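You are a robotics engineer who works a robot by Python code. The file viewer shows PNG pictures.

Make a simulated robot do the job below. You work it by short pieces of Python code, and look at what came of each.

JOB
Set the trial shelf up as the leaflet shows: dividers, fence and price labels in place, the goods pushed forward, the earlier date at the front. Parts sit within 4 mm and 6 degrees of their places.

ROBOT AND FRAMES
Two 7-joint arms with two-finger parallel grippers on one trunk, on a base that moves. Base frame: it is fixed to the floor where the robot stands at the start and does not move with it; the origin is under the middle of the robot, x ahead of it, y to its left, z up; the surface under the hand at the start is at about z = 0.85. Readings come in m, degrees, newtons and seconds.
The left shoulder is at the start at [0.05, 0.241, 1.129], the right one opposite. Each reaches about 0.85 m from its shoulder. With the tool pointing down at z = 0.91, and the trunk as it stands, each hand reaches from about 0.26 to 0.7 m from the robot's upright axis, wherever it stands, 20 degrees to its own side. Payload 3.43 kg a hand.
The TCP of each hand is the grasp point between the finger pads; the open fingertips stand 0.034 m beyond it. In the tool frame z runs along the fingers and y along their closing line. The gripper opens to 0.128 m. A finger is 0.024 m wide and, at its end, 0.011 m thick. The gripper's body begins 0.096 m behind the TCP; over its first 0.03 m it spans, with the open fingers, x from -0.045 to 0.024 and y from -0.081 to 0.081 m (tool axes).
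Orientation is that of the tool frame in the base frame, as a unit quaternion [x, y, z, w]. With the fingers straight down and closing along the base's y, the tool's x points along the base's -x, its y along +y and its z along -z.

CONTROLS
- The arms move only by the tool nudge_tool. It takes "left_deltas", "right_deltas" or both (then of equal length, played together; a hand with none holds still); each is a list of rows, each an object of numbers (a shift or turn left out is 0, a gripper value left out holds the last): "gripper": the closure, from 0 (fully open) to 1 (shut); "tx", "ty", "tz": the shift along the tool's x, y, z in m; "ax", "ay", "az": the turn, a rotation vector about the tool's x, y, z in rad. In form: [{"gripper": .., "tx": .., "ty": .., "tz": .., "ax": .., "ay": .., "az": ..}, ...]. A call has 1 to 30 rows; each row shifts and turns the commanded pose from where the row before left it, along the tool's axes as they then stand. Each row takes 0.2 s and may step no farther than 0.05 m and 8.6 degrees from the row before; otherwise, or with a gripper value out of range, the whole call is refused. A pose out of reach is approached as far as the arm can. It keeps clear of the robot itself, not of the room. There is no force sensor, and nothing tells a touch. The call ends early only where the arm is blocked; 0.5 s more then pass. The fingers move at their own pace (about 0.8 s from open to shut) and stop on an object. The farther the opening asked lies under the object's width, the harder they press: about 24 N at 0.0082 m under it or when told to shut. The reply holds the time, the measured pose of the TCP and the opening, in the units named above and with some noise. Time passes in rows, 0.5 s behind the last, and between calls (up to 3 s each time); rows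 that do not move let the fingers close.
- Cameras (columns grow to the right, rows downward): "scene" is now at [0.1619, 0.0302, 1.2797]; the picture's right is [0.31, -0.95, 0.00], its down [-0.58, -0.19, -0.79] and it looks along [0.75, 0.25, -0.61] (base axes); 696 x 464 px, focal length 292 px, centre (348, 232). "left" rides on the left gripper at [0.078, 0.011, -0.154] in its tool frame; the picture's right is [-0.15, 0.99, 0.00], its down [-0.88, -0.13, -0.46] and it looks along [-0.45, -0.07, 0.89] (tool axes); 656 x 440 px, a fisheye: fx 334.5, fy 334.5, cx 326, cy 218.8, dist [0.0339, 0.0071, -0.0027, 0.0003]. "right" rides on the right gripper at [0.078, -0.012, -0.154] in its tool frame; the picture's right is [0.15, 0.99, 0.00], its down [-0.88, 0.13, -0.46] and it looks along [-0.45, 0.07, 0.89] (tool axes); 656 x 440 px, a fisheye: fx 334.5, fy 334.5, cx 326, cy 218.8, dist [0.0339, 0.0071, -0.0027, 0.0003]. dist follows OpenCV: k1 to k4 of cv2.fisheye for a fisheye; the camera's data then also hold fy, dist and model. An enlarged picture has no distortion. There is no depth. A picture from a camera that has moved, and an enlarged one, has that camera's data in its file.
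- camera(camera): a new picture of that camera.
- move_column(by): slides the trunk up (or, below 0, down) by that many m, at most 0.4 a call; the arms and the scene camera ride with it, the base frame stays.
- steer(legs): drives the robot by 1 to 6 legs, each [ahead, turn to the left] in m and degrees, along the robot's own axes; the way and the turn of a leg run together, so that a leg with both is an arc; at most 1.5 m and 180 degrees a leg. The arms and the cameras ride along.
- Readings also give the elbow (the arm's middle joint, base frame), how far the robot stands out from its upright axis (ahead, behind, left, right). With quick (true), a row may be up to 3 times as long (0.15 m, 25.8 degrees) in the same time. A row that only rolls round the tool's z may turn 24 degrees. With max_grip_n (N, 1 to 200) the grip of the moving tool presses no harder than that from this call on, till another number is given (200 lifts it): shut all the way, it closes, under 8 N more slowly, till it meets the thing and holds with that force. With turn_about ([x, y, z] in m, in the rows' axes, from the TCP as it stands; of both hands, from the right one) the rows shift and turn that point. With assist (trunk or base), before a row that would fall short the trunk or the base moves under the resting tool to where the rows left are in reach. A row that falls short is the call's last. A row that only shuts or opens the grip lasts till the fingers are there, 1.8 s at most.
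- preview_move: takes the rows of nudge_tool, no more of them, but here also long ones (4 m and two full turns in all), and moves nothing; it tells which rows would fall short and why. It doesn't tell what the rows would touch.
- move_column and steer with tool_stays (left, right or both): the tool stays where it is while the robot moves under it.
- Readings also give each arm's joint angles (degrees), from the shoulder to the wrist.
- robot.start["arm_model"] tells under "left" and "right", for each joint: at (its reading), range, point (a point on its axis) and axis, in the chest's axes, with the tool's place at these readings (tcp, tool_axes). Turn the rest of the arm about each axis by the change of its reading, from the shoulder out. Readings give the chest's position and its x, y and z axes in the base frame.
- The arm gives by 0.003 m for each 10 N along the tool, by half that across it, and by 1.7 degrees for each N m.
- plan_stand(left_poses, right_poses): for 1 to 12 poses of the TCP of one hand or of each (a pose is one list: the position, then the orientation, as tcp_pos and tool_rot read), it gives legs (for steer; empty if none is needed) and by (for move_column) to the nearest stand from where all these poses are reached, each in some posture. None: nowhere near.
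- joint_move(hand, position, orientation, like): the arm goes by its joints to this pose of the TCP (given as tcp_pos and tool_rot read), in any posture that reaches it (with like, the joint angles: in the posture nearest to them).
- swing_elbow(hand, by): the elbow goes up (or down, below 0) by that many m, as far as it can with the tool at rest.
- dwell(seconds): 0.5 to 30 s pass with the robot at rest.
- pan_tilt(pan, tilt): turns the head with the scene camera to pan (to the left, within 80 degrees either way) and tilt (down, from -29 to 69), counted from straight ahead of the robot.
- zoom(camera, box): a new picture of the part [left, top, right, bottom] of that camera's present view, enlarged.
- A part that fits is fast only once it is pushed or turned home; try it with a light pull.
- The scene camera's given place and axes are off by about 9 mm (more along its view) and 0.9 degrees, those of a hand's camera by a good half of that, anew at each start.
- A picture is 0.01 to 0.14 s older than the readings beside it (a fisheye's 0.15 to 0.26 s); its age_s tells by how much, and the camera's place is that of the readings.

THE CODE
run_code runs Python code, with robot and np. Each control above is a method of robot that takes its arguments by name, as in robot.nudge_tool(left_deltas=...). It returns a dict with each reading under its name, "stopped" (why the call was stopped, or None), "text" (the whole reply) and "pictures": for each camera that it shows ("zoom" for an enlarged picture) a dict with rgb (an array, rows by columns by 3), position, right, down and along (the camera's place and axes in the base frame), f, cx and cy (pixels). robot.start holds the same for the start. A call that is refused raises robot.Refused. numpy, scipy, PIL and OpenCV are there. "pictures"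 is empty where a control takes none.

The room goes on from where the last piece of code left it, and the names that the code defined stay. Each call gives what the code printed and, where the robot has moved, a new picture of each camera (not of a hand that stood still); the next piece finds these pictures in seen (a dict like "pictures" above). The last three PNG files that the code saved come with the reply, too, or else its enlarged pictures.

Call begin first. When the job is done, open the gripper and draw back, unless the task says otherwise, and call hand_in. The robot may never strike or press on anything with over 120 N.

Request:
begin()

```text
The code runs in /workdir/runs/start0.
time_s: 0.0
left_tcp_pos: [0.3701, 0.4218, 1.1618]
left_tool_rot: [-0.001, 1.0, 0.0, 0.0]
left_grip_width: 0.1279
left_joint angles: [-3.8, 129.6, 19.8, 91.3, 130.6, -100.6, 13.8]
left_elbow: [0.0833, 0.475, 1.3277]
right_tcp_pos: [0.3003, 0.0552, 1.1623]
right_tool_rot: [0.0, 1.0, 0.0, 0.0]
right_grip_width: 0.1278
right_joint angles: [116.2, -1.1, -65.7, 86.5, -63.0, 112.8, -81.1]
right_elbow: [0.3242, -0.216, 1.2732]
trunk travel left (down, up): [-0.3, 0.101]
robot x, y, heading: [0.0014, 0.003, -0.0]
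stands out: [0.415, 0.28, 0.545, 0.298]
chest position: [-0.001, -0.0005, 1.1294]
chest axes: [[1.0, 0.0, 0.0], [0.0, 1.0, 0.0], [0.0, 0.0, 1.0]]
head pan, tilt: [18.2, 37.5]
at 0 s; pictures: scene, right, left
```

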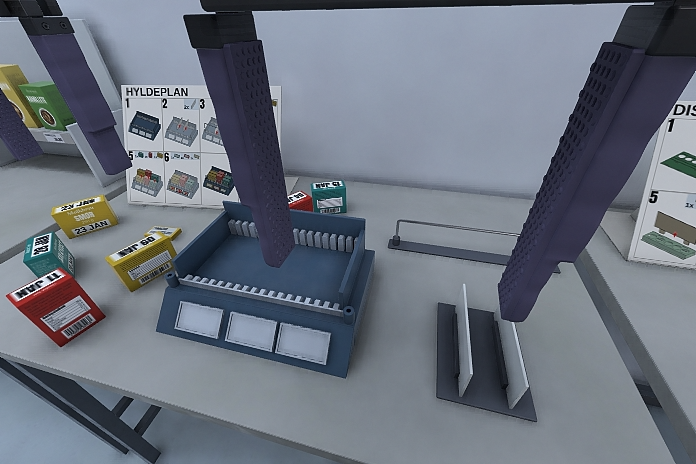

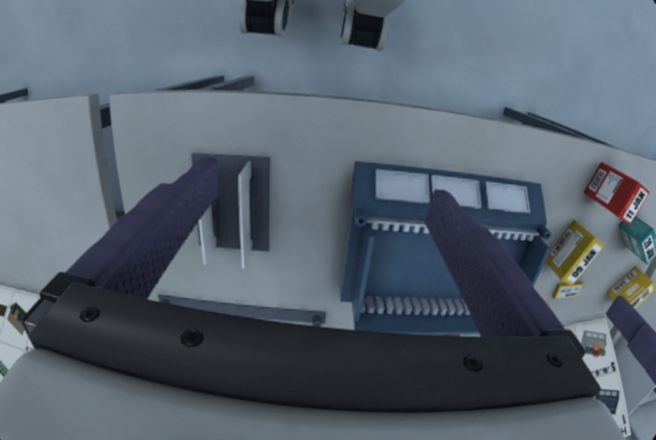

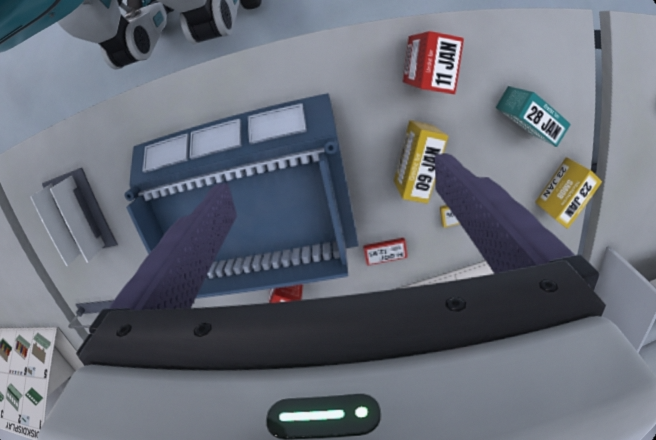

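```python
print(robot.start.keys())
for k,v in robot.start.items():
    if k not in ('pictures','text'): print(k, v)
for c,p in robot.start['pictures'].items():
    print(c, {k:v for k,v in p.items() if k!='rgb'})
r=robot.zoom(camera='scene', box=[110,75,300,215])
print(r['text'])
```

```text
dict_keys(['stopped', 'text', 'time_s', 'left_tcp_pos', 'left_tool_rot', 'left_grip_width', 'left_joint angles', 'left_elbow', 'right_tcp_pos', 'right_tool_rot', 'right_grip_width', 'right_joint angles', 'right_elbow', 'trunk travel left (down, up)', 'robot x, y, heading', 'stands out', 'chest position', 'chest axes', 'head pan, tilt', 'pictures', 'arm_model'])
stopped None
time_s 0.0
left_tcp_pos [0.3701, 0.4218, 1.1618]
left_tool_rot [-0.001, 1.0, 0.0, 0.0]
left_grip_width 0.1279
left_joint angles [-3.8, 129.6, 19.8, 91.3, 130.6, -100.6, 13.8]
left_elbow [0.0833, 0.475, 1.3277]
right_tcp_pos [0.3003, 0.0552, 1.1623]
right_tool_rot [0.0, 1.0, 0.0, 0.0]
right_grip_width 0.1278
right_joint angles [116.2, -1.1, -65.7, 86.5, -63.0, 112.8, -81.1]
right_elbow [0.3242, -0.216, 1.2732]
trunk travel left (down, up) [-0.3, 0.101]
robot x, y, heading [0.0014, 0.003, -0.0]
stands out [0.415, 0.28, 0.545, 0.298]
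chest position [-0.001, -0.0005, 1.1294]
chest axes [[1.0, 0.0, 0.0], [0.0, 1.0, 0.0], [0.0, 0.0, 1.0]]
head pan, tilt [18.2, 37.5]
arm_model {'left': {'at': [-3.75, 129.55, 19.79, 91.31, 130.6, -100.58, 13.78], 'range': [[-66.0, 170.0], [-23.0, 147.0], [-147.0, 147.0], [2.0, 144.0], [-164.0, 164.0], [-115.0, 115.0], [-172.0, 172.0]], 'point': [[0.05, 0.1768, 0.0], [0.05, 0.2412, 0.0], [0.0539, 0.3129, 0.0591], [0.082, 0.4759, 0.201], [0.175, 0.4688, 0.2315], [0.3698, 0.4212, 0.2691], [0.3698, 0.4213, 0.2141]], 'axis': [[0.0, -1.0, 0.0], [0.9979, 0.0, -0.0654], [-0.0417, -0.771, -0.6355], [0.2903, 0.5992, -0.7461], [-0.9548, 0.2331, -0.1843], [-0.2371, -0.9715, -0.0003], [-0.0009, -0.0001, 1.0]], 'slides': [False, False, False, False, False, False, False], 'tcp': [0.37, 0.4213, 0.0331], 'tool_axes': [[-1.0, -0.0012, -0.0009], [-0.0012, 1.0, 0.0001], [0.0009, 0.0001, -1.0]]}, 'right': {'at': [116.22, -1.07, -65.66, 86.51, -62.98, 112.82, -81.13], 'range': [[-66.0, 170.0], [-23.0, 147.0], [-147.0, 147.0], [2.0, 144.0], [-164.0, 164.0], [-115.0, 115.0], [-172.0, 172.0]], 'point': [[0.05, -0.1767, 0.0], [0.05, -0.2411, 0.0], [0.1334, -0.2394, 0.0411], [0.3241, -0.2172, 0.1442], [0.3286, -0.1305, 0.1899], [0.2996, 0.0552, 0.2691], [0.2996, 0.0553, 0.2141]], 'axis': [[0.0, -1.0, 0.0], [0.4418, 0.0, -0.8971], [0.897, 0.0186, 0.4417], [-0.3956, -0.4121, 0.8208], [-0.1423, 0.9104, 0.3885], [-0.988, -0.1543, -0.0002], [0.0001, 0.0008, -1.0]], 'slides': [False, False, False, False, False, False, False], 'tcp': [0.2996, 0.0554, 0.0331], 'tool_axes': [[-1.0, -0.0001, -0.0001], [-0.0001, 1.0, 0.0008], [0.0001, 0.0008, -1.0]]}}
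scene {'position': array([0.1619, 0.0302, 1.2797]), 'right': array([ 0.3128, -0.9498,  0.    ]), 'down': array([-0.5781, -0.1904, -0.7934]), 'along': array([ 0.7536,  0.2482, -0.6086]), 'f': 292.0, 'cx': 348.0, 'cy': 232.0, 'age_s': 0.03}
right {'position': array([0.223 , 0.0425, 1.3158]), 'right': array([-1.470e-01,  9.891e-01,  1.000e-04]), 'down': array([0.8802, 0.1309, 0.4562]), 'along': array([ 0.4513,  0.0671, -0.8898]), 'f': 334.5, 'cx': 326.0, 'cy': 218.8, 'fy': 334.5, 'dist': array([ 0.0339,  0.0071, -0.0027,  0.0003]), 'model': 'fisheye', 'age_s': 0.185}
left {'position': array([0.2913, 0.4322, 1.316 ]), 'right': array([ 1.450e-01,  9.894e-01, -3.000e-04]), 'down': array([ 0.88  , -0.1289,  0.4571]), 'along': array([ 0.4523, -0.0666, -0.8894]), 'f': 334.5, 'cx': 326.0, 'cy': 218.8, 'fy': 334.5, 'dist': array([ 0.0339,  0.0071, -0.0027,  0.0003]), 'model': 'fisheye', 'age_s': 0.236}
3.31 times; it has an f, cx and cy of its own
at 0 s; pictures: 002_zoom.png
```

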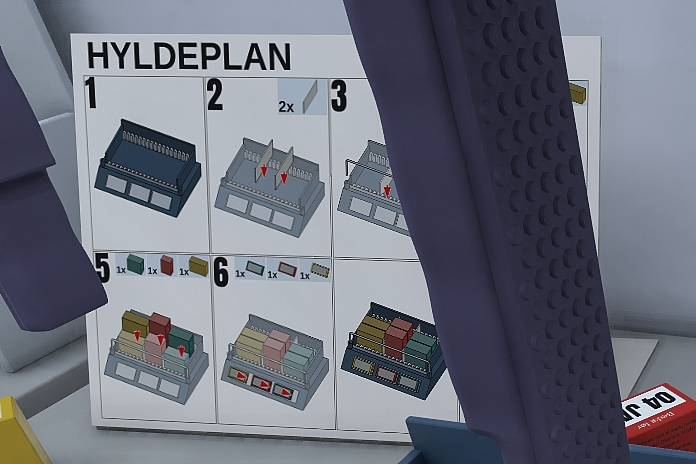

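```python
import numpy as np, cv2, os, pickle
from PIL import Image, ImageDraw
from scipy.spatial.transform import Rotation as Rot
np.set_printoptions(precision=4, suppress=True, linewidth=160)
S={'last':robot.start}
CMD={}
def upd(r):
    if 'left_tcp_pos' in r: S['last']=r
    return r
def pose(h):
    r=S['last']
    return np.array(r[h+'_tcp_pos'],float), Rot.from_quat(r[h+'_tool_rot'])
for h in ('left','right'): CMD[h]=pose(h)
def Rdown(yaw=0,pitch=0,roll=0):
    # fingers down, closing along base y; then pitch (fingers lean forward, +x), then yaw about base z
    R0=Rot.from_quat([0,1,0,0])
    return Rot.from_euler('z',yaw,degrees=True)*Rot.from_euler('y',-pitch,degrees=True)*Rot.from_euler('x',roll,degrees=True)*R0
def rows_to(p0,R0,p1,R1,step=0.035,astep=7.0,grip=None,nmin=1):
    d=np.array(p1)-p0
    rv=(R0.inv()*R1).as_rotvec()
    n=max(nmin,int(np.ceil(np.linalg.norm(d)/step-1e-9)),int(np.ceil(np.degrees(np.linalg.norm(rv))/astep-1e-9)))
    rows=[]; R=R0
    for i in range(n):
        t=R.inv().apply(d/n); a=rv/n
        row=dict(tx=float(t[0]),ty=float(t[1]),tz=float(t[2]),ax=float(a[0]),ay=float(a[1]),az=float(a[2]))
        if grip is not None: row['gripper']=float(grip)
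        rows.append(row); R=R*Rot.from_rotvec(a)
    return rows
def show(r,h=None):
    for hh in ([h] if h else ['left','right']):
        print(hh,'pos',r[hh+'_tcp_pos'],'rot',r[hh+'_tool_rot'],'w',r[hh+'_grip_width'],'q',r[hh+'_joint angles'])
    if r.get('stopped'): print('STOPPED',r['stopped'])
r=upd(robot.nudge_tool(right_deltas=rows_to(*pose('right'),[0.32,-0.25,1.17],Rdown())))
print(r['text'])
```

```text
time_s: 2.3
left_tcp_pos: [0.3702, 0.4218, 1.1616]
left_tool_rot: [-0.001, 1.0, 0.0, 0.0]
left_grip_width: 0.1279
left_joint angles: [-3.8, 129.5, 19.8, 91.3, 130.6, -100.6, 13.8]
left_elbow: [0.0833, 0.475, 1.3277]
right_tcp_pos: [0.3185, -0.2509, 1.1687]
right_tool_rot: [-0.001, 1.0, 0.002, 0.0]
right_grip_width: 0.1278
right_joint angles: [139.7, 55.2, -94.8, 109.6, -49.0, 112.8, -118.2]
right_elbow: [0.1768, -0.4836, 1.2749]
right joints allow a turn about the tool's z of: [300.0, -50.0]
trunk travel left (down, up): [-0.3, 0.101]
robot x, y, heading: [0.0014, 0.003, -0.0]
stands out: [0.415, 0.28, 0.545, 0.548]
chest position: [-0.0008, -0.0004, 1.1294]
chest axes: [[1.0, 0.0, -0.0002], [0.0, 1.0, -0.0001], [0.0002, 0.0001, 1.0]]
head pan, tilt: [18.2, 37.5]
at 2 s; pictures: scene, right
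```

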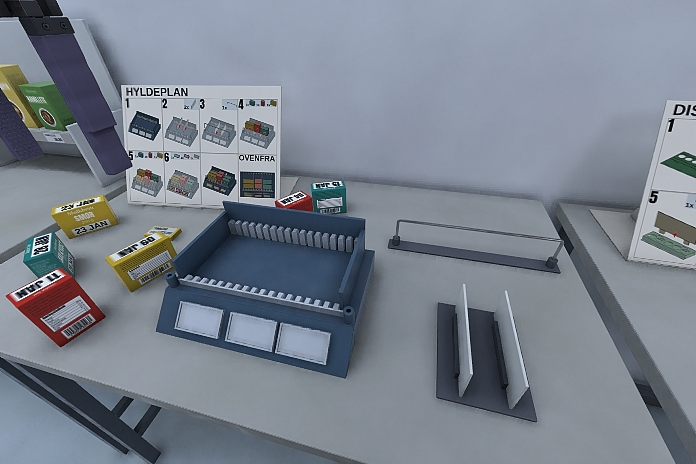

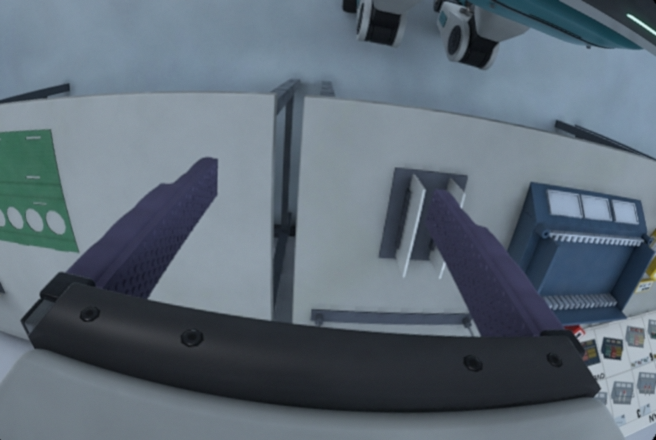

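```python
def zoom(cam,box,name=None):
    r=robot.zoom(camera=cam,box=[int(b) for b in box])
    p=r['pictures']['zoom']
    if name: Image.fromarray(p['rgb']).save(name)
    return p
def mosaic(ps,name,cols=2):
    ims=[p['rgb'] if isinstance(p,dict) else p for p in ps]
    H=max(i.shape[0] for i in ims);W=max(i.shape[1] for i in ims)
    rows=(len(ims)+cols-1)//cols
    out=np.zeros((H*rows,W*cols,3),np.uint8)
    for k,i in enumerate(ims):
        out[(k//cols)*H:(k//cols)*H+i.shape[0],(k%cols)*W:(k%cols)*W+i.shape[1]]=i
    Image.fromarray(out).save(name)
a=zoom('scene',[118,90,214,154]);b=zoom('scene',[194,90,290,154]);c=zoom('scene',[118,145,214,209]);d=zoom('scene',[194,145,290,209])
mosaic([a,b,c,d],'leaf.png')
e=zoom('scene',[228,160,288,204],'top.png')
```

```text
at 2 s; pictures: leaf.png, top.png
```

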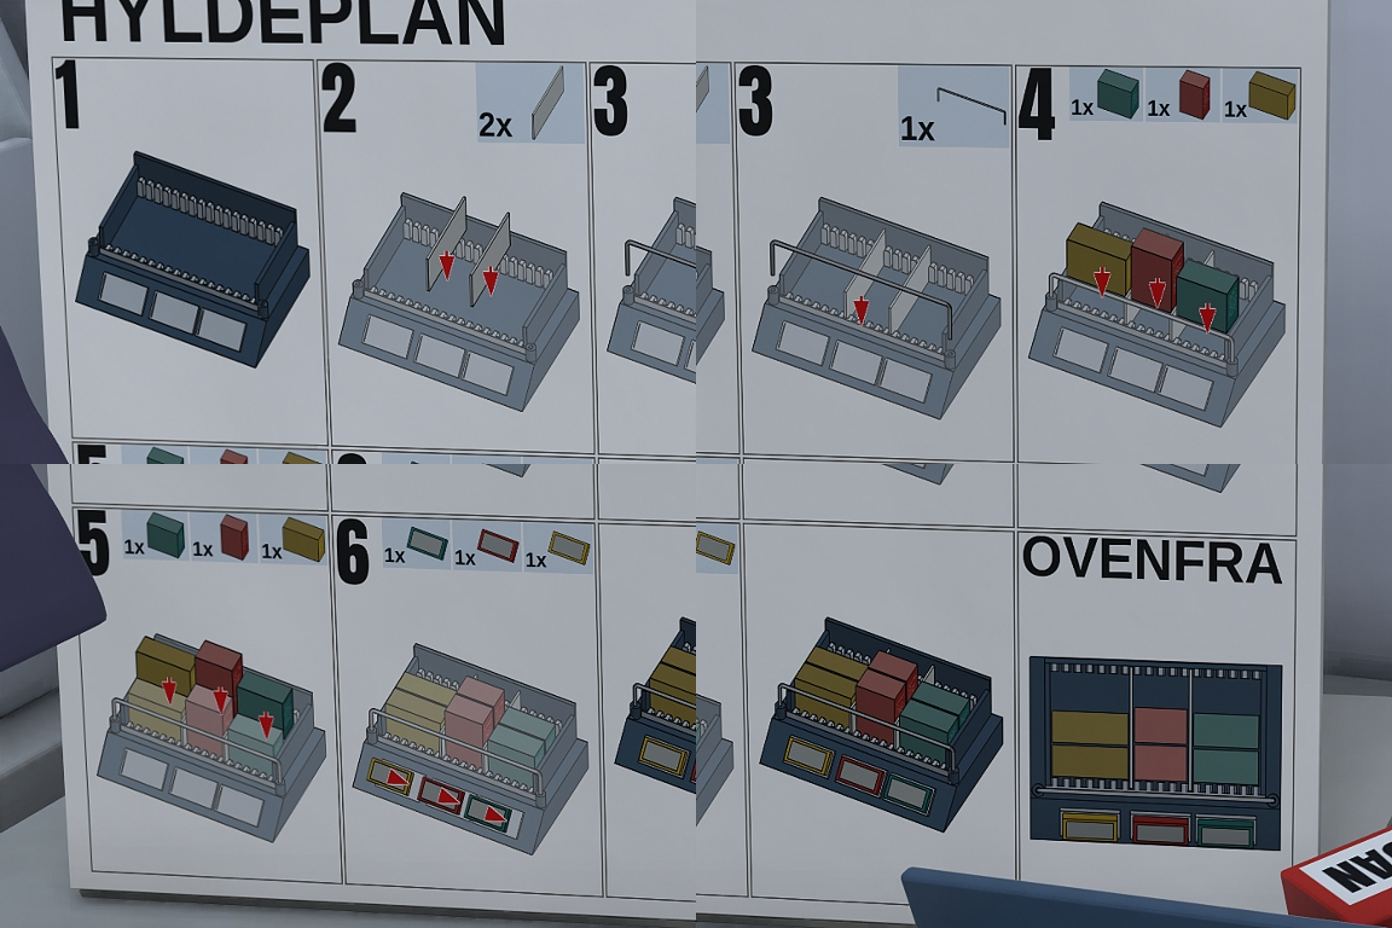

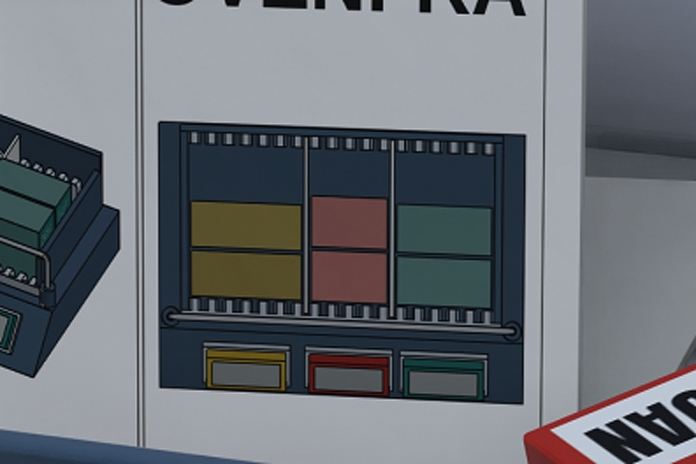

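```python
a=zoom('scene',[145,190,385,385]);b=zoom('scene',[0,185,210,355]);c=zoom('scene',[375,200,585,300]);d=zoom('scene',[400,275,610,430])
mosaic([a,b,c,d],'z1.png')
a=zoom('scene',[150,260,266,350]);b=zoom('scene',[255,280,371,380]);c=zoom('scene',[210,195,326,275]);d=zoom('scene',[270,170,386,270])
mosaic([a,b,c,d],'z2.png')
```

```text
at 2 s; pictures: z1.png, z2.png
```

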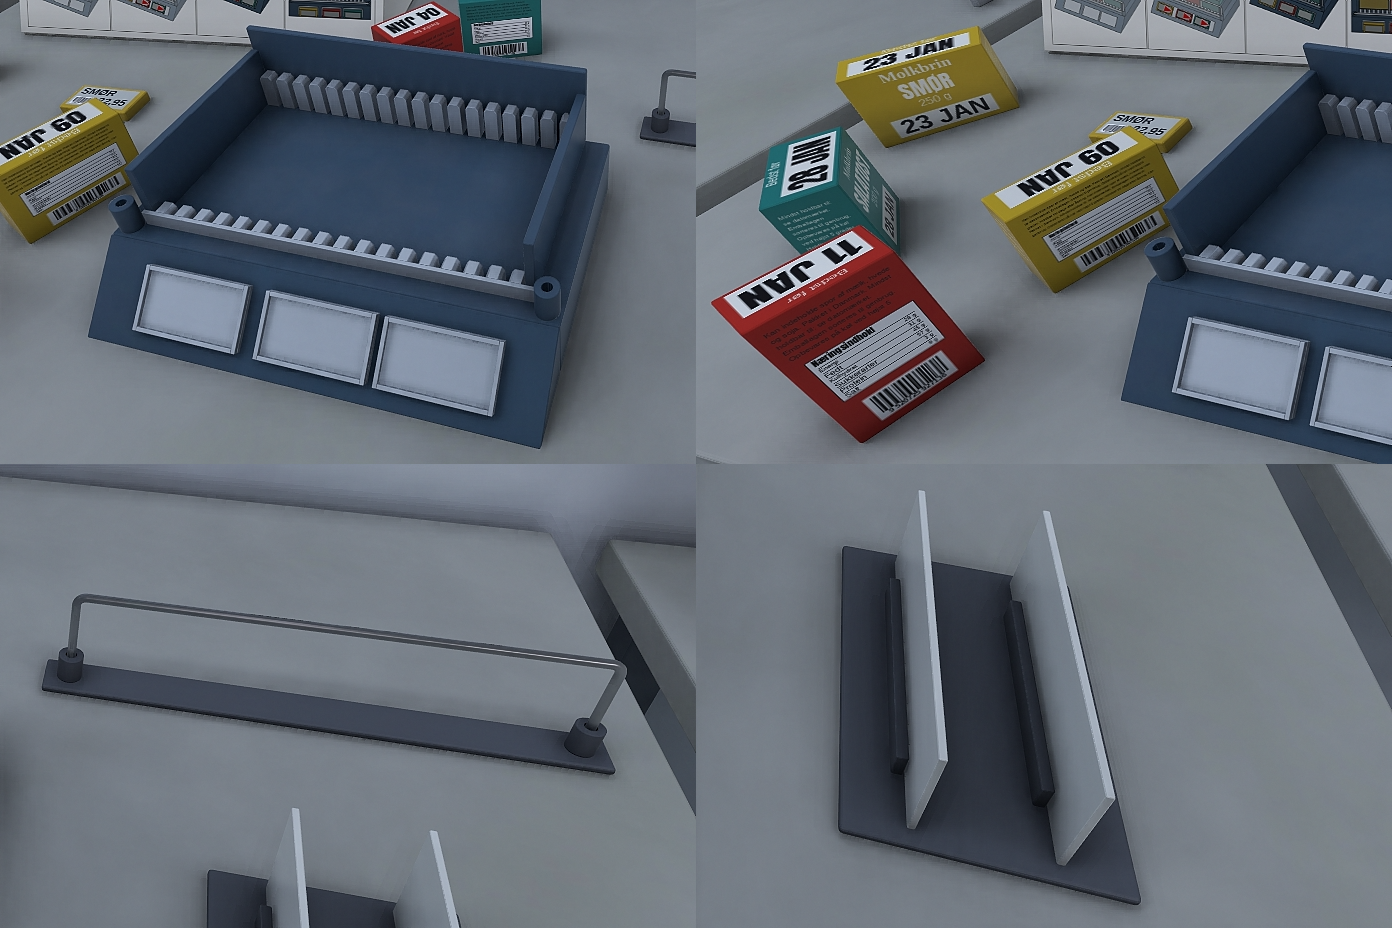

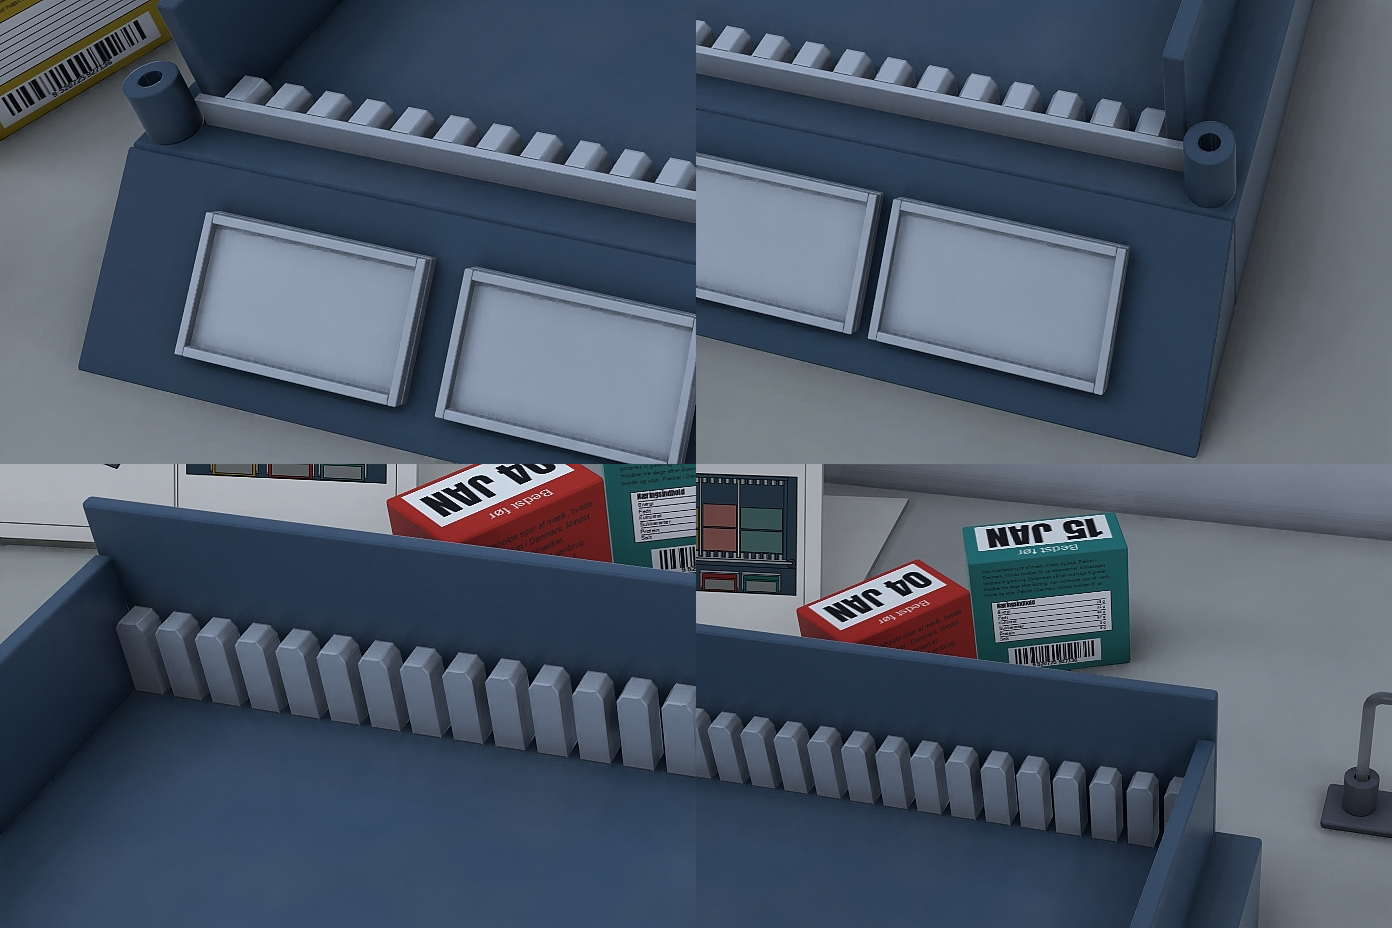

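```python
def ray(p,u,v):
    x=(u-p['cx'])/p['f']; y=(v-p['cy'])/p.get('fy',p['f'])
    if p.get('model')=='fisheye':
        td=np.hypot(x,y); k=p['dist']; t=td
        for _ in range(20):
            t=t-(t*(1+k[0]*t**2+k[1]*t**4+k[2]*t**6+k[3]*t**8)-td)/(1+3*k[0]*t**2+5*k[1]*t**4+7*k[2]*t**6+9*k[3]*t**8)
        s=np.sin(t)/max(td,1e-12); d=np.array([x*s,y*s,np.cos(t)])
    else: d=np.array([x,y,1.])
    w=d[0]*np.array(p['right'])+d[1]*np.array(p['down'])+d[2]*np.array(p['along'])
    return np.array(p['position']),w/np.linalg.norm(w)
def onz(p,u,v,z):
    o,d=ray(p,u,v); return o+d*(z-o[2])/d[2]
def proj(p,X):
    X=np.atleast_2d(X)-np.array(p['position'])
    x=X@np.array(p['right']);y=X@np.array(p['down']);z=X@np.array(p['along'])
    if p.get('model')=='fisheye':
        r=np.hypot(x,y);t=np.arctan2(r,z);k=p['dist']
        td=t*(1+k[0]*t**2+k[1]*t**4+k[2]*t**6+k[3]*t**8); s=td/np.maximum(r,1e-12)
        return np.c_[p['cx']+p['f']*x*s,p['cy']+p['fy']*y*s]
    return np.c_[p['cx']+p['f']*x/z,p['cy']+p.get('fy',p['f'])*y/z]
sc=seen['scene'] if 'scene' in seen else robot.start['pictures']['scene']
for n,(u,v) in dict(trayFL=(156,332),trayFR=(346,378),red11=(60,346),y09=(131,291),y23=(70,238),g28=(60,285),ylabel=(165,237),g15=(346,211),fenceL=(389,246),fenceR=(560,271),divFL=(437,397),divFR=(537,421),divBL=(438,302),leafL=(127,205),leafR=(280,208),tabF=(250,432),tabBR=(541,200)).items():
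    print(n,onz(sc,u,v,0.85))
a=zoom('left',[340,10,620,280],'l1.png')
print({k:v for k,v in a.items() if k!='rgb'},a['rgb'].shape)
b=zoom('left',[250,200,470,320],'l2.png')
```

```text
trayFL [0.3328 0.4245 0.85  ]
trayFR [0.3597 0.0985 0.85  ]
red11 [0.2646 0.55   0.85  ]
y09 [0.3879 0.5419 0.85  ]
y23 [0.4672 0.82   0.85  ]
g28 [0.3562 0.6871 0.85  ]
ylabel [0.5402 0.6105 0.85  ]
g15 [0.7798 0.2394 0.85  ]
fenceL [0.6735 0.1005 0.85  ]
fenceR [ 0.7054 -0.2504  0.85  ]
divFL [ 0.3744 -0.0303  0.85  ]
divFR [ 0.3849 -0.1573  0.85  ]
divBL [ 0.5447 -0.0182  0.85  ]
leafL [0.6198 0.8207 0.85  ]
leafR [0.7378 0.4138 0.85  ]
tabF [0.2563 0.1931 0.85  ]
tabBR [ 1.0052 -0.2651  0.85  ]
{'position': array([0.2915, 0.4323, 1.3158]), 'right': array([ 0.1451,  0.9894, -0.0006]), 'down': array([ 0.8801, -0.1288,  0.4569]), 'along': array([ 0.4521, -0.0668, -0.8895]), 'f': 493.0, 'cx': -21.1, 'cy': 508.4, 'age_s': 0.231} (656, 656, 3)
at 2 s; pictures: l1.png, l2.png
```

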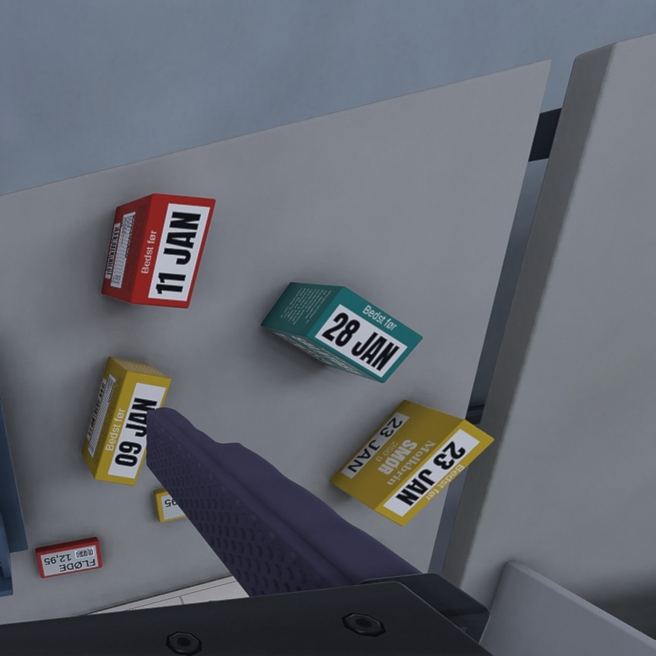

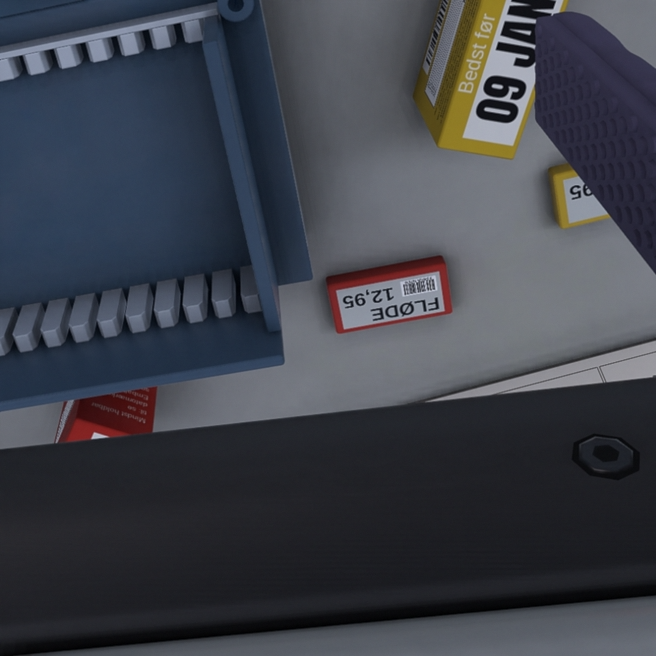

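```python
import time
def go(h,p,R=None,step=0.035,astep=7.0,grip=None,nmin=1,frm=None,**kw):
    p0,R0=pose(h) if frm is None else frm
    if R is None: R=R0
    rows=rows_to(p0,R0,np.array(p,float),R,step,astep,grip,nmin)
    for i in range(0,len(rows),30):
        r=upd(robot.nudge_tool(**{h+'_deltas':rows[i:i+30]},**kw))
        if r['stopped']: print('STOPPED',r['stopped']); print(r['text']); break
    pp,RR=pose(h)
    e=(pp-np.array(p))*1000; ea=np.degrees((RR*R.inv()).as_rotvec())
    print(h,'at',pp,'err mm',e.round(1),'deg',ea.round(2),'w',r[h+'_grip_width'],'t',r['time_s'])
    return r
def prev(h,p,R,frm=None):
    p0,R0=pose(h) if frm is None else frm
    rows=rows_to(p0,R0,np.array(p,float),R,0.05,8.5)
    r=robot.preview_move(**{h+'_deltas':rows[:30]})
    return r['text']
print(prev('left',[0.52,0.25,1.15],Rdown()))
t=time.time()
r=go('left',[0.52,0.25,1.15],Rdown())
print(time.time()-t); print(r['text'])
t=time.time();a=zoom('left',[200,60,460,320],'l1.png');print(time.time()-t)
```

```text
every row is in reach
left at [0.519  0.2504 1.1503] err mm [-1.   0.4  0.3] deg [-0.11 -0.23  0.  ] w 0.1279 t 4.8
1.3169689178466797
time_s: 4.8
left_tcp_pos: [0.519, 0.2504, 1.1503]
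left_tool_rot: [0.0, 1.0, -0.001, 0.002]
left_grip_width: 0.1279
left_joint angles: [-62.6, 146.6, 92.8, 65.9, 104.6, -114.9, 36.4]
left_elbow: [0.288, 0.3925, 1.2513]
right_tcp_pos: [0.3182, -0.2506, 1.1692]
right_tool_rot: [0.0, 1.0, 0.0, 0.0]
right_grip_width: 0.1278
right_joint angles: [139.8, 55.0, -94.7, 109.5, -49.0, 112.9, -118.0]
right_elbow: [0.1772, -0.4869, 1.2768]
left joints allow a turn about the tool's z of: [0.0, 0.0]
trunk travel left (down, up): [-0.3, 0.101]
robot x, y, heading: [0.0014, 0.003, -0.0]
stands out: [0.565, 0.28, 0.458, 0.547]
chest position: [-0.001, -0.0005, 1.1292]
chest axes: [[1.0, 0.0, 0.0], [0.0, 1.0, 0.0], [0.0, 0.0, 1.0]]
head pan, tilt: [18.2, 37.5]
2.260132312774658
at 5 s; pictures: scene, left, l1.png
```

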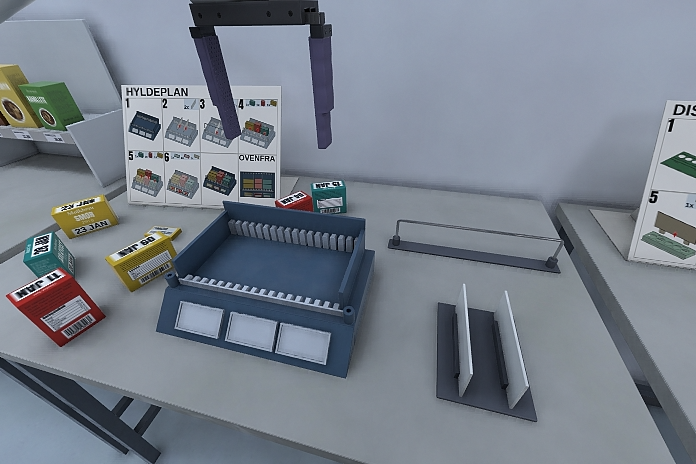

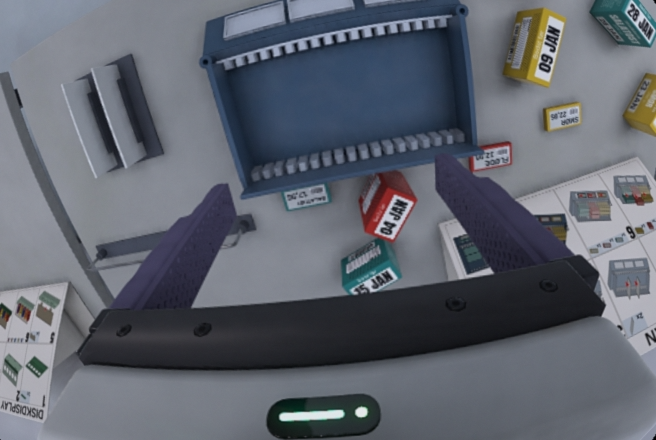

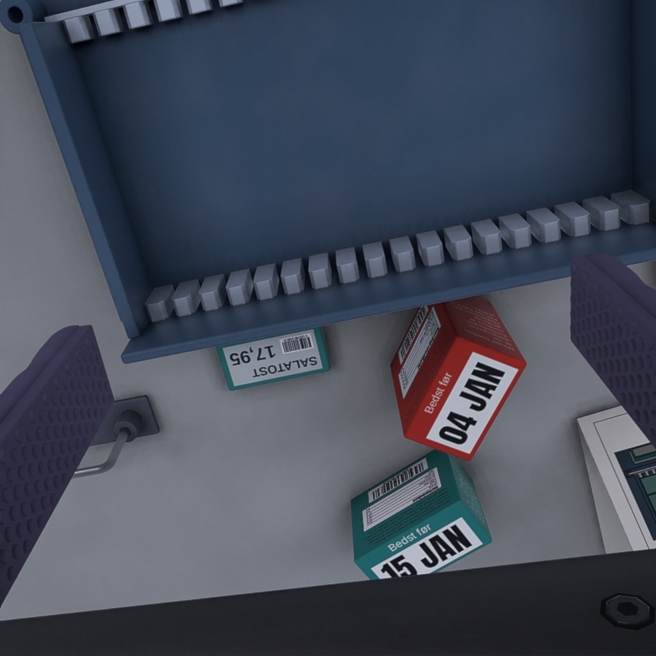

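```python
from scipy.optimize import least_squares
AM=robot.start['arm_model']
def fk(h,q,chest=None,full=False):
    m=AM[h]; R=np.eye(3); t=np.zeros(3); pts=[]
    for i in range(7):
        a=np.array(m['axis'][i]);a=a/np.linalg.norm(a); p=np.array(m['point'][i])
        pts.append(R@p+t)
        Ri=Rot.from_rotvec(a*np.radians(q[i]-m['at'][i])).as_matrix()
        t=R@(p-Ri@p)+t; R=R@Ri
    P=R@np.array(m['tcp'])+t; A=R@np.array(m['tool_axes']).T
    if chest is None: chest=(np.array(S['last']['chest position']),np.array(S['last']['chest axes']).T)
    c,C=chest
    if full: return c+C@P,Rot.from_matrix(C@A),np.array([c+C@x for x in pts])
    return c+C@P,Rot.from_matrix(C@A)
for h in ('left','right'):
    p,R,pts=fk(h,S['last'][h+'_joint angles'],full=True); print(p,R.as_quat(),pose(h)[0],pts[3])
def ik(h,p,R,q0,chest=None,margin=3,w0=0.0005):
    rg=np.array(AM[h]['range']); lo=rg[:,0]+margin;hi=rg[:,1]-margin
    q0=np.clip(q0,lo+.01,hi-.01)
    def f(q):
        P,A=fk(h,q,chest)
        return np.r_[(P-p)*100,(A*R.inv()).as_rotvec()*30,(q-q0)*w0]
    s=least_squares(f,q0,bounds=(lo,hi),max_nfev=100)
    e=f(s.x); return s.x,np.linalg.norm(e[:3])*10,np.degrees(np.linalg.norm(e[3:6])/30)
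VIEWS=[]
def snap(cam,boxes,tag=''):
    r=robot.camera(camera=cam)
    v=dict(cam=cam,tag=tag,raw=r['pictures'][cam],tiles=[],state={k:S['last'][k] for k in S['last'] if k not in('pictures','text','arm_model')},id=len(VIEWS))
    for b in boxes: v['tiles'].append(zoom(cam,b))
    VIEWS.append(v); return v
r=robot.camera(camera='left'); print(r['text']); print(r.keys())
for i in range(3):
    r=robot.camera(camera='left'); print({k:v for k,v in r['pictures']['left'].items() if k in('position','right','along')})
```

```text
[0.5178 0.25   1.1511] [-0.0005  1.     -0.0013  0.0034] [0.519  0.2504 1.1503] [0.2881 0.3947 1.2542]
[ 0.3164 -0.2515  1.17  ] [0.0001 1.     0.0014 0.0006] [ 0.3182 -0.2506  1.1692] [ 0.1755 -0.4842  1.2764]
taken
dict_keys(['stopped', 'text', 'taken', 'pictures'])
{'position': array([0.4395, 0.2615, 1.3035]), 'right': array([ 0.1464,  0.9892, -0.0032]), 'along': array([ 0.4565, -0.0704, -0.8869])}
{'position': array([0.4395, 0.2615, 1.3035]), 'right': array([ 0.1464,  0.9892, -0.0032]), 'along': array([ 0.4565, -0.0704, -0.8869])}
{'position': array([0.4395, 0.2615, 1.3035]), 'right': array([ 0.1464,  0.9892, -0.0032]), 'along': array([ 0.4565, -0.0704, -0.8869])}
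at 5 s; pictures: none, as the robot has not moved
```

```python
TILES=[[130,0,330,200],[320,0,520,200],[200,130,400,330],[456,0,656,200]]
t=time.time()
v=snap('left',TILES,'L0'); print(time.time()-t)
cands=[([0.42,0.40,1.08],Rdown(0)),([0.40,0.52,1.08],Rdown(45)),([0.40,0.52,1.08],Rdown(90)),([0.40,0.55,1.08],Rdown(-45)),([0.42,0.5,1.08],Rdown(-90)),([0.40,0.45,1.08],Rdown(0,30)),([0.45,0.5,1.08],Rdown(0,-15))]
for p,R in cands: print(p,prev('left',p,R))
```

```text
8.968369722366333
[0.42, 0.4, 1.08] every row is in reach
[0.4, 0.52, 1.08] every row is in reach
[0.4, 0.52, 1.08] every row is in reach
[0.4, 0.55, 1.08] every row is in reach
[0.42, 0.5, 1.08] every row is in reach
[0.4, 0.45, 1.08] every row is in reach
[0.45, 0.5, 1.08] every row is in reach
at 5 s; pictures: scene, 030_zoom.png, 031_zoom.png, 032_zoom.png
```

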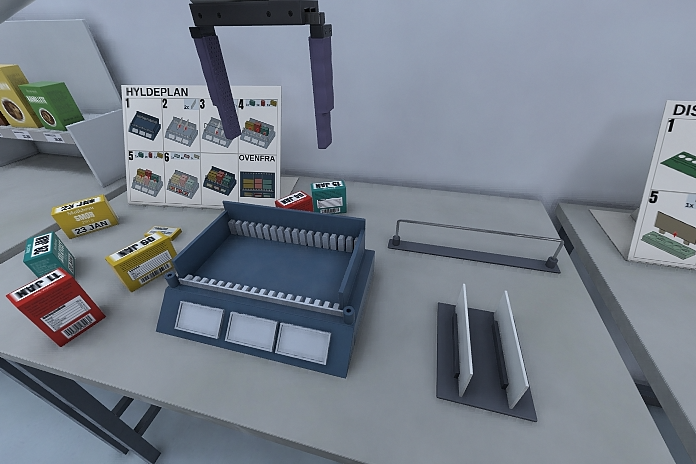

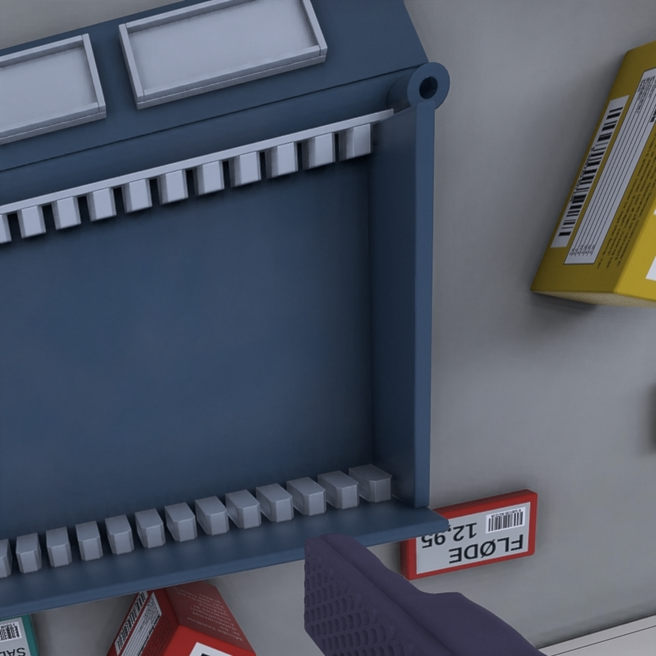

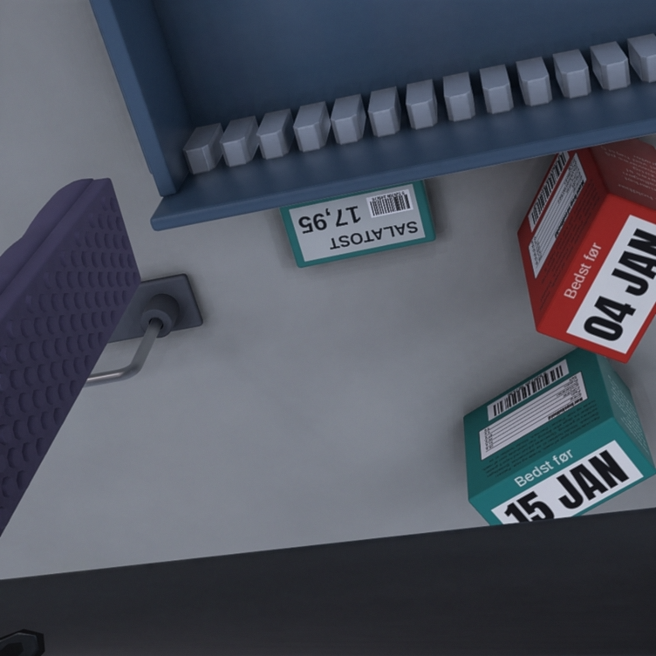

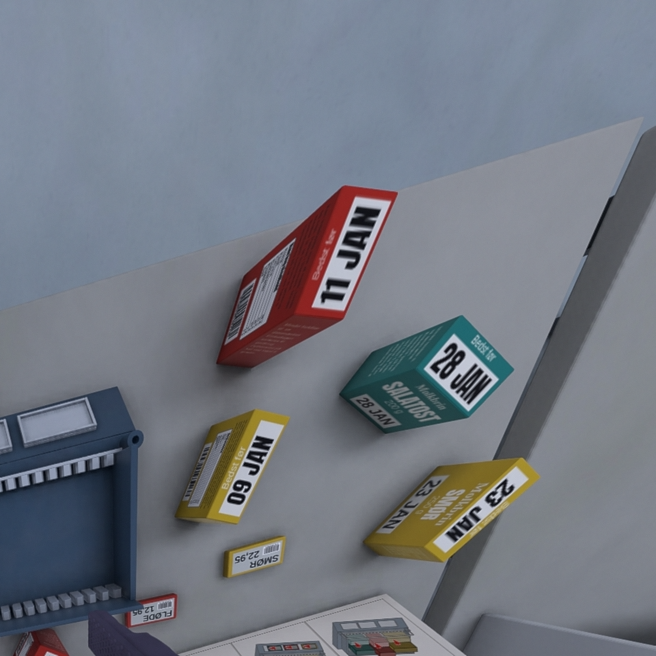

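```python
def boxes_for(p,targets,half=80):
    out=[]
    H,W=p['rgb'].shape[:2]
    for X in targets:
        if (np.array(X)-p['position'])@p['along']<0.02: continue
        u,v=proj(p,X)[0]
        if not(15<u<W-15 and 15<v<(H-15 if 'dist' not in p else 320)): continue
        u=np.clip(u,half,W-half);v=np.clip(v,half,H-half)
        out.append([int(u-half),int(v-half),int(u+half),int(v+half)])
    return out
def snapT(cam,targets,tag='',half=80):
    v=snap(cam,[],tag)
    for b in boxes_for(v['raw'],targets,half): v['tiles'].append(zoom(cam,b))
    return v
TG=[[0.30,0.53,0.9],[0.44,0.53,0.89],[0.38,0.66,0.89],[0.49,0.76,0.89],[0.57,0.54,0.86],[0.38,0.39,0.9],[0.40,0.14,0.9],[0.69,0.27,0.9]]
def still(): return upd(robot.dwell(seconds=0.5))
seq=[([0.42,0.40,1.08],Rdown(0)),([0.38,0.50,1.08],Rdown(0)),([0.38,0.52,1.08],Rdown(45)),([0.40,0.50,1.08],Rdown(90))]
for i,(p,R) in enumerate(seq):
    r=go('left',p,R); still(); print(r['left_joint angles'])
    v=snapT('left',TG,'L%d'%(i+1)); print(len(v['tiles']))
mosaic([v['raw'] for v in VIEWS[-4:]],'m.png')
```

```text
left at [0.4204 0.4018 1.0792] err mm [ 0.4  1.8 -0.8] deg [ 0.11 -0.11 -0.11] w 0.1279 t 6.5
[-40.9, 115.1, 60.4, 94.5, 110.5, -104.3, 26.7]
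6
left at [0.3816 0.5006 1.0802] err mm [1.6 0.6 0.2] deg [ 0.11 -0.11 -0.11] w 0.1279 t 8.2
[-33.6, 103.5, 57.4, 89.8, 102.1, -112.6, 12.0]
7
left at [0.3775 0.5175 1.0801] err mm [-2.5 -2.5  0.1] deg [-0.11 -0.04  0.18] w 0.1279 t 10.6
[-32.4, 102.8, 56.5, 87.5, 100.8, -113.5, 54.2]
7
left at [0.4015 0.5001 1.0821] err mm [1.5 0.1 2.1] deg [0.08 0.24 0.4 ] w 0.1279 t 12.8
[-32.7, 108.4, 52.3, 85.1, 104.6, -109.1, 100.6]
5
at 13 s; pictures: scene, left, m.png
```

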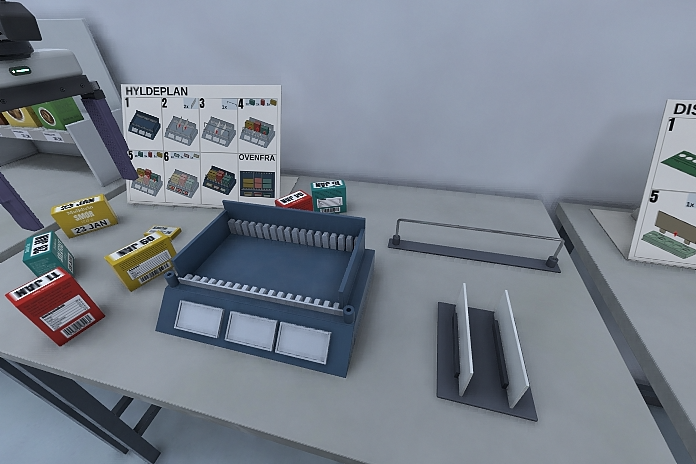

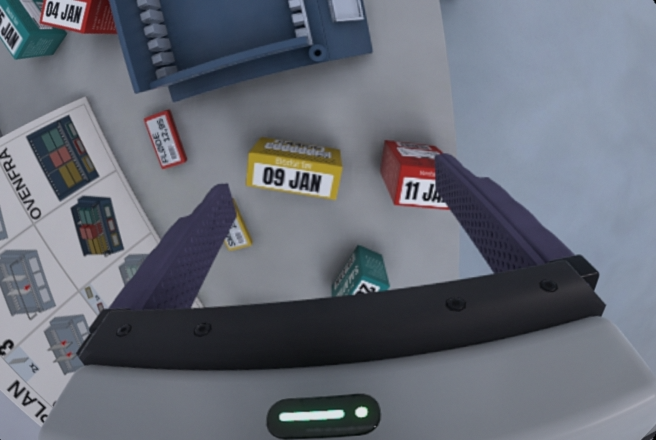

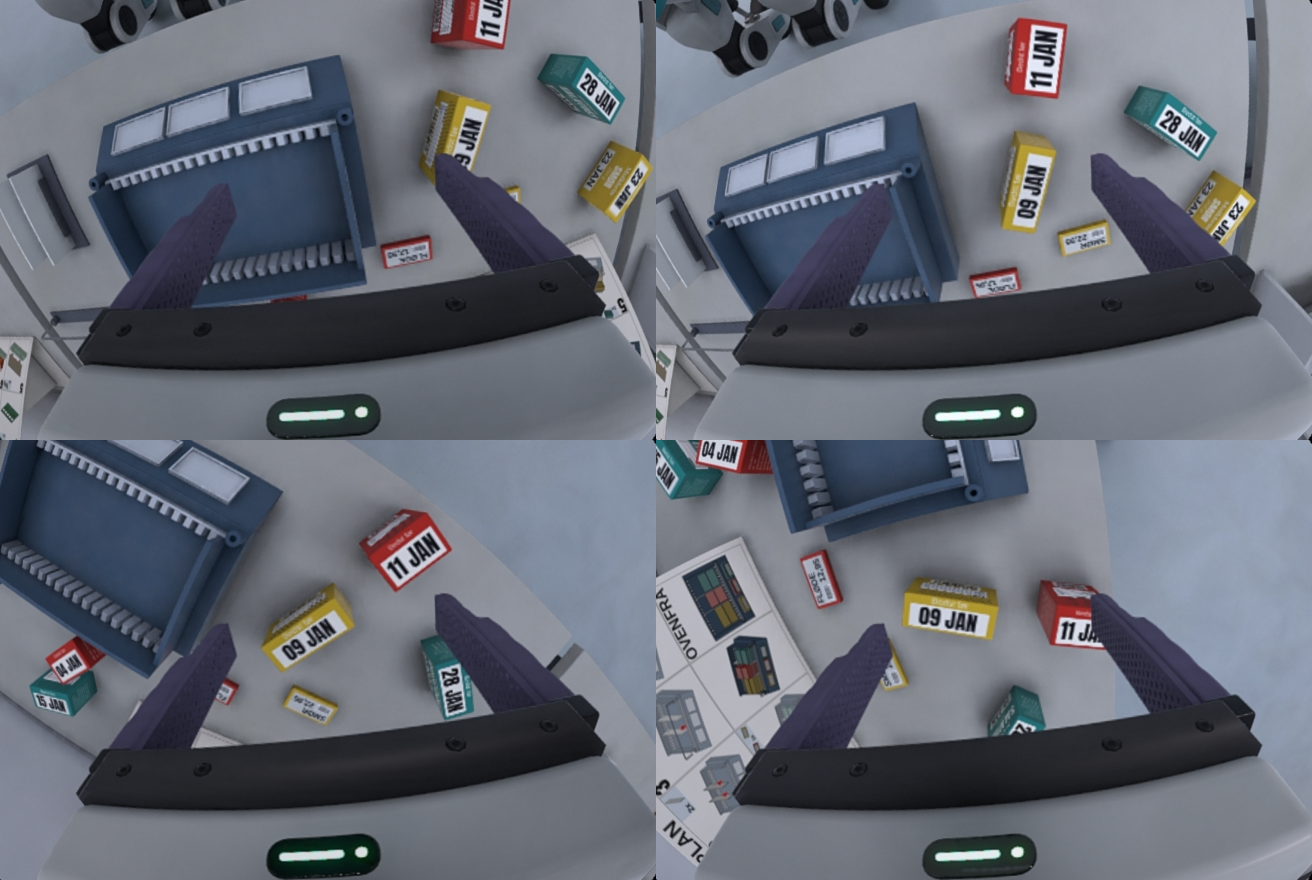

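```python
a=zoom('left',[15,105,115,205],'ov.png')
seq=[([0.40,0.56,1.08],Rdown(-45)),([0.40,0.52,1.08],Rdown(-90)),([0.36,0.50,1.08],Rdown(0,25)),([0.45,0.52,1.06],Rdown(0,-12)),([0.42,0.52,1.06],Rdown(0,0,25)),([0.42,0.46,1.06],Rdown(0,0,-25))]
for i,(p,R) in enumerate(seq):
    pv=prev('left',p,R); print(pv)
    if 'every row' not in pv: continue
    r=go('left',p,R); still(); print(r['left_joint angles'])
    v=snapT('left',TG,'L%d'%(i+5)); print(len(v['tiles']))
mosaic([v['raw'] for v in VIEWS[5:]],'m.png')
```

```text
every row is in reach
left at [0.3996 0.5579 1.0791] err mm [-0.4 -2.1 -0.9] deg [-0.15 -0.06 -0.18] w 0.1279 t 17.6
[-37.4, 106.1, 57.1, 75.6, 98.3, -110.9, -46.0]
6
every row is in reach
left at [0.4014 0.5207 1.0797] err mm [ 1.4  0.7 -0.3] deg [-0.08 -0.08 -0.32] w 0.1279 t 19.9
[-38.0, 106.4, 59.1, 82.1, 100.9, -111.0, -83.6]
5
every row is in reach
left at [0.3599 0.5004 1.0797] err mm [-0.1  0.4 -0.3] deg [-0.22  0.18 -0.05] w 0.1279 t 23.8
[-27.5, 80.1, 68.8, 112.3, 90.6, -107.1, 13.8]
7
every row is in reach
left at [0.4471 0.522  1.0603] err mm [-2.9  2.   0.3] deg [ 0.   -0.07  0.  ] w 0.1279 t 25.9
[-49.1, 124.9, 49.9, 58.7, 110.5, -109.5, -3.2]
7
every row is in reach
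left at [0.4216 0.5181 1.0598] err mm [ 1.6 -1.9 -0.2] deg [ 0.29 -0.27  0.17] w 0.1279 t 27.5
[-28.3, 117.0, 36.4, 96.6, 90.2, -101.0, 19.1]
6
every row is in reach
left at [0.4192 0.4592 1.0602] err mm [-0.8 -0.8  0.2] deg [-0.29  0.14  0.09] w 0.1279 t 30.0
[-35.3, 109.0, 44.0, 74.3, 128.9, -100.8, 2.8]
6
at 30 s; pictures: scene, left, ov.png, m.png
```

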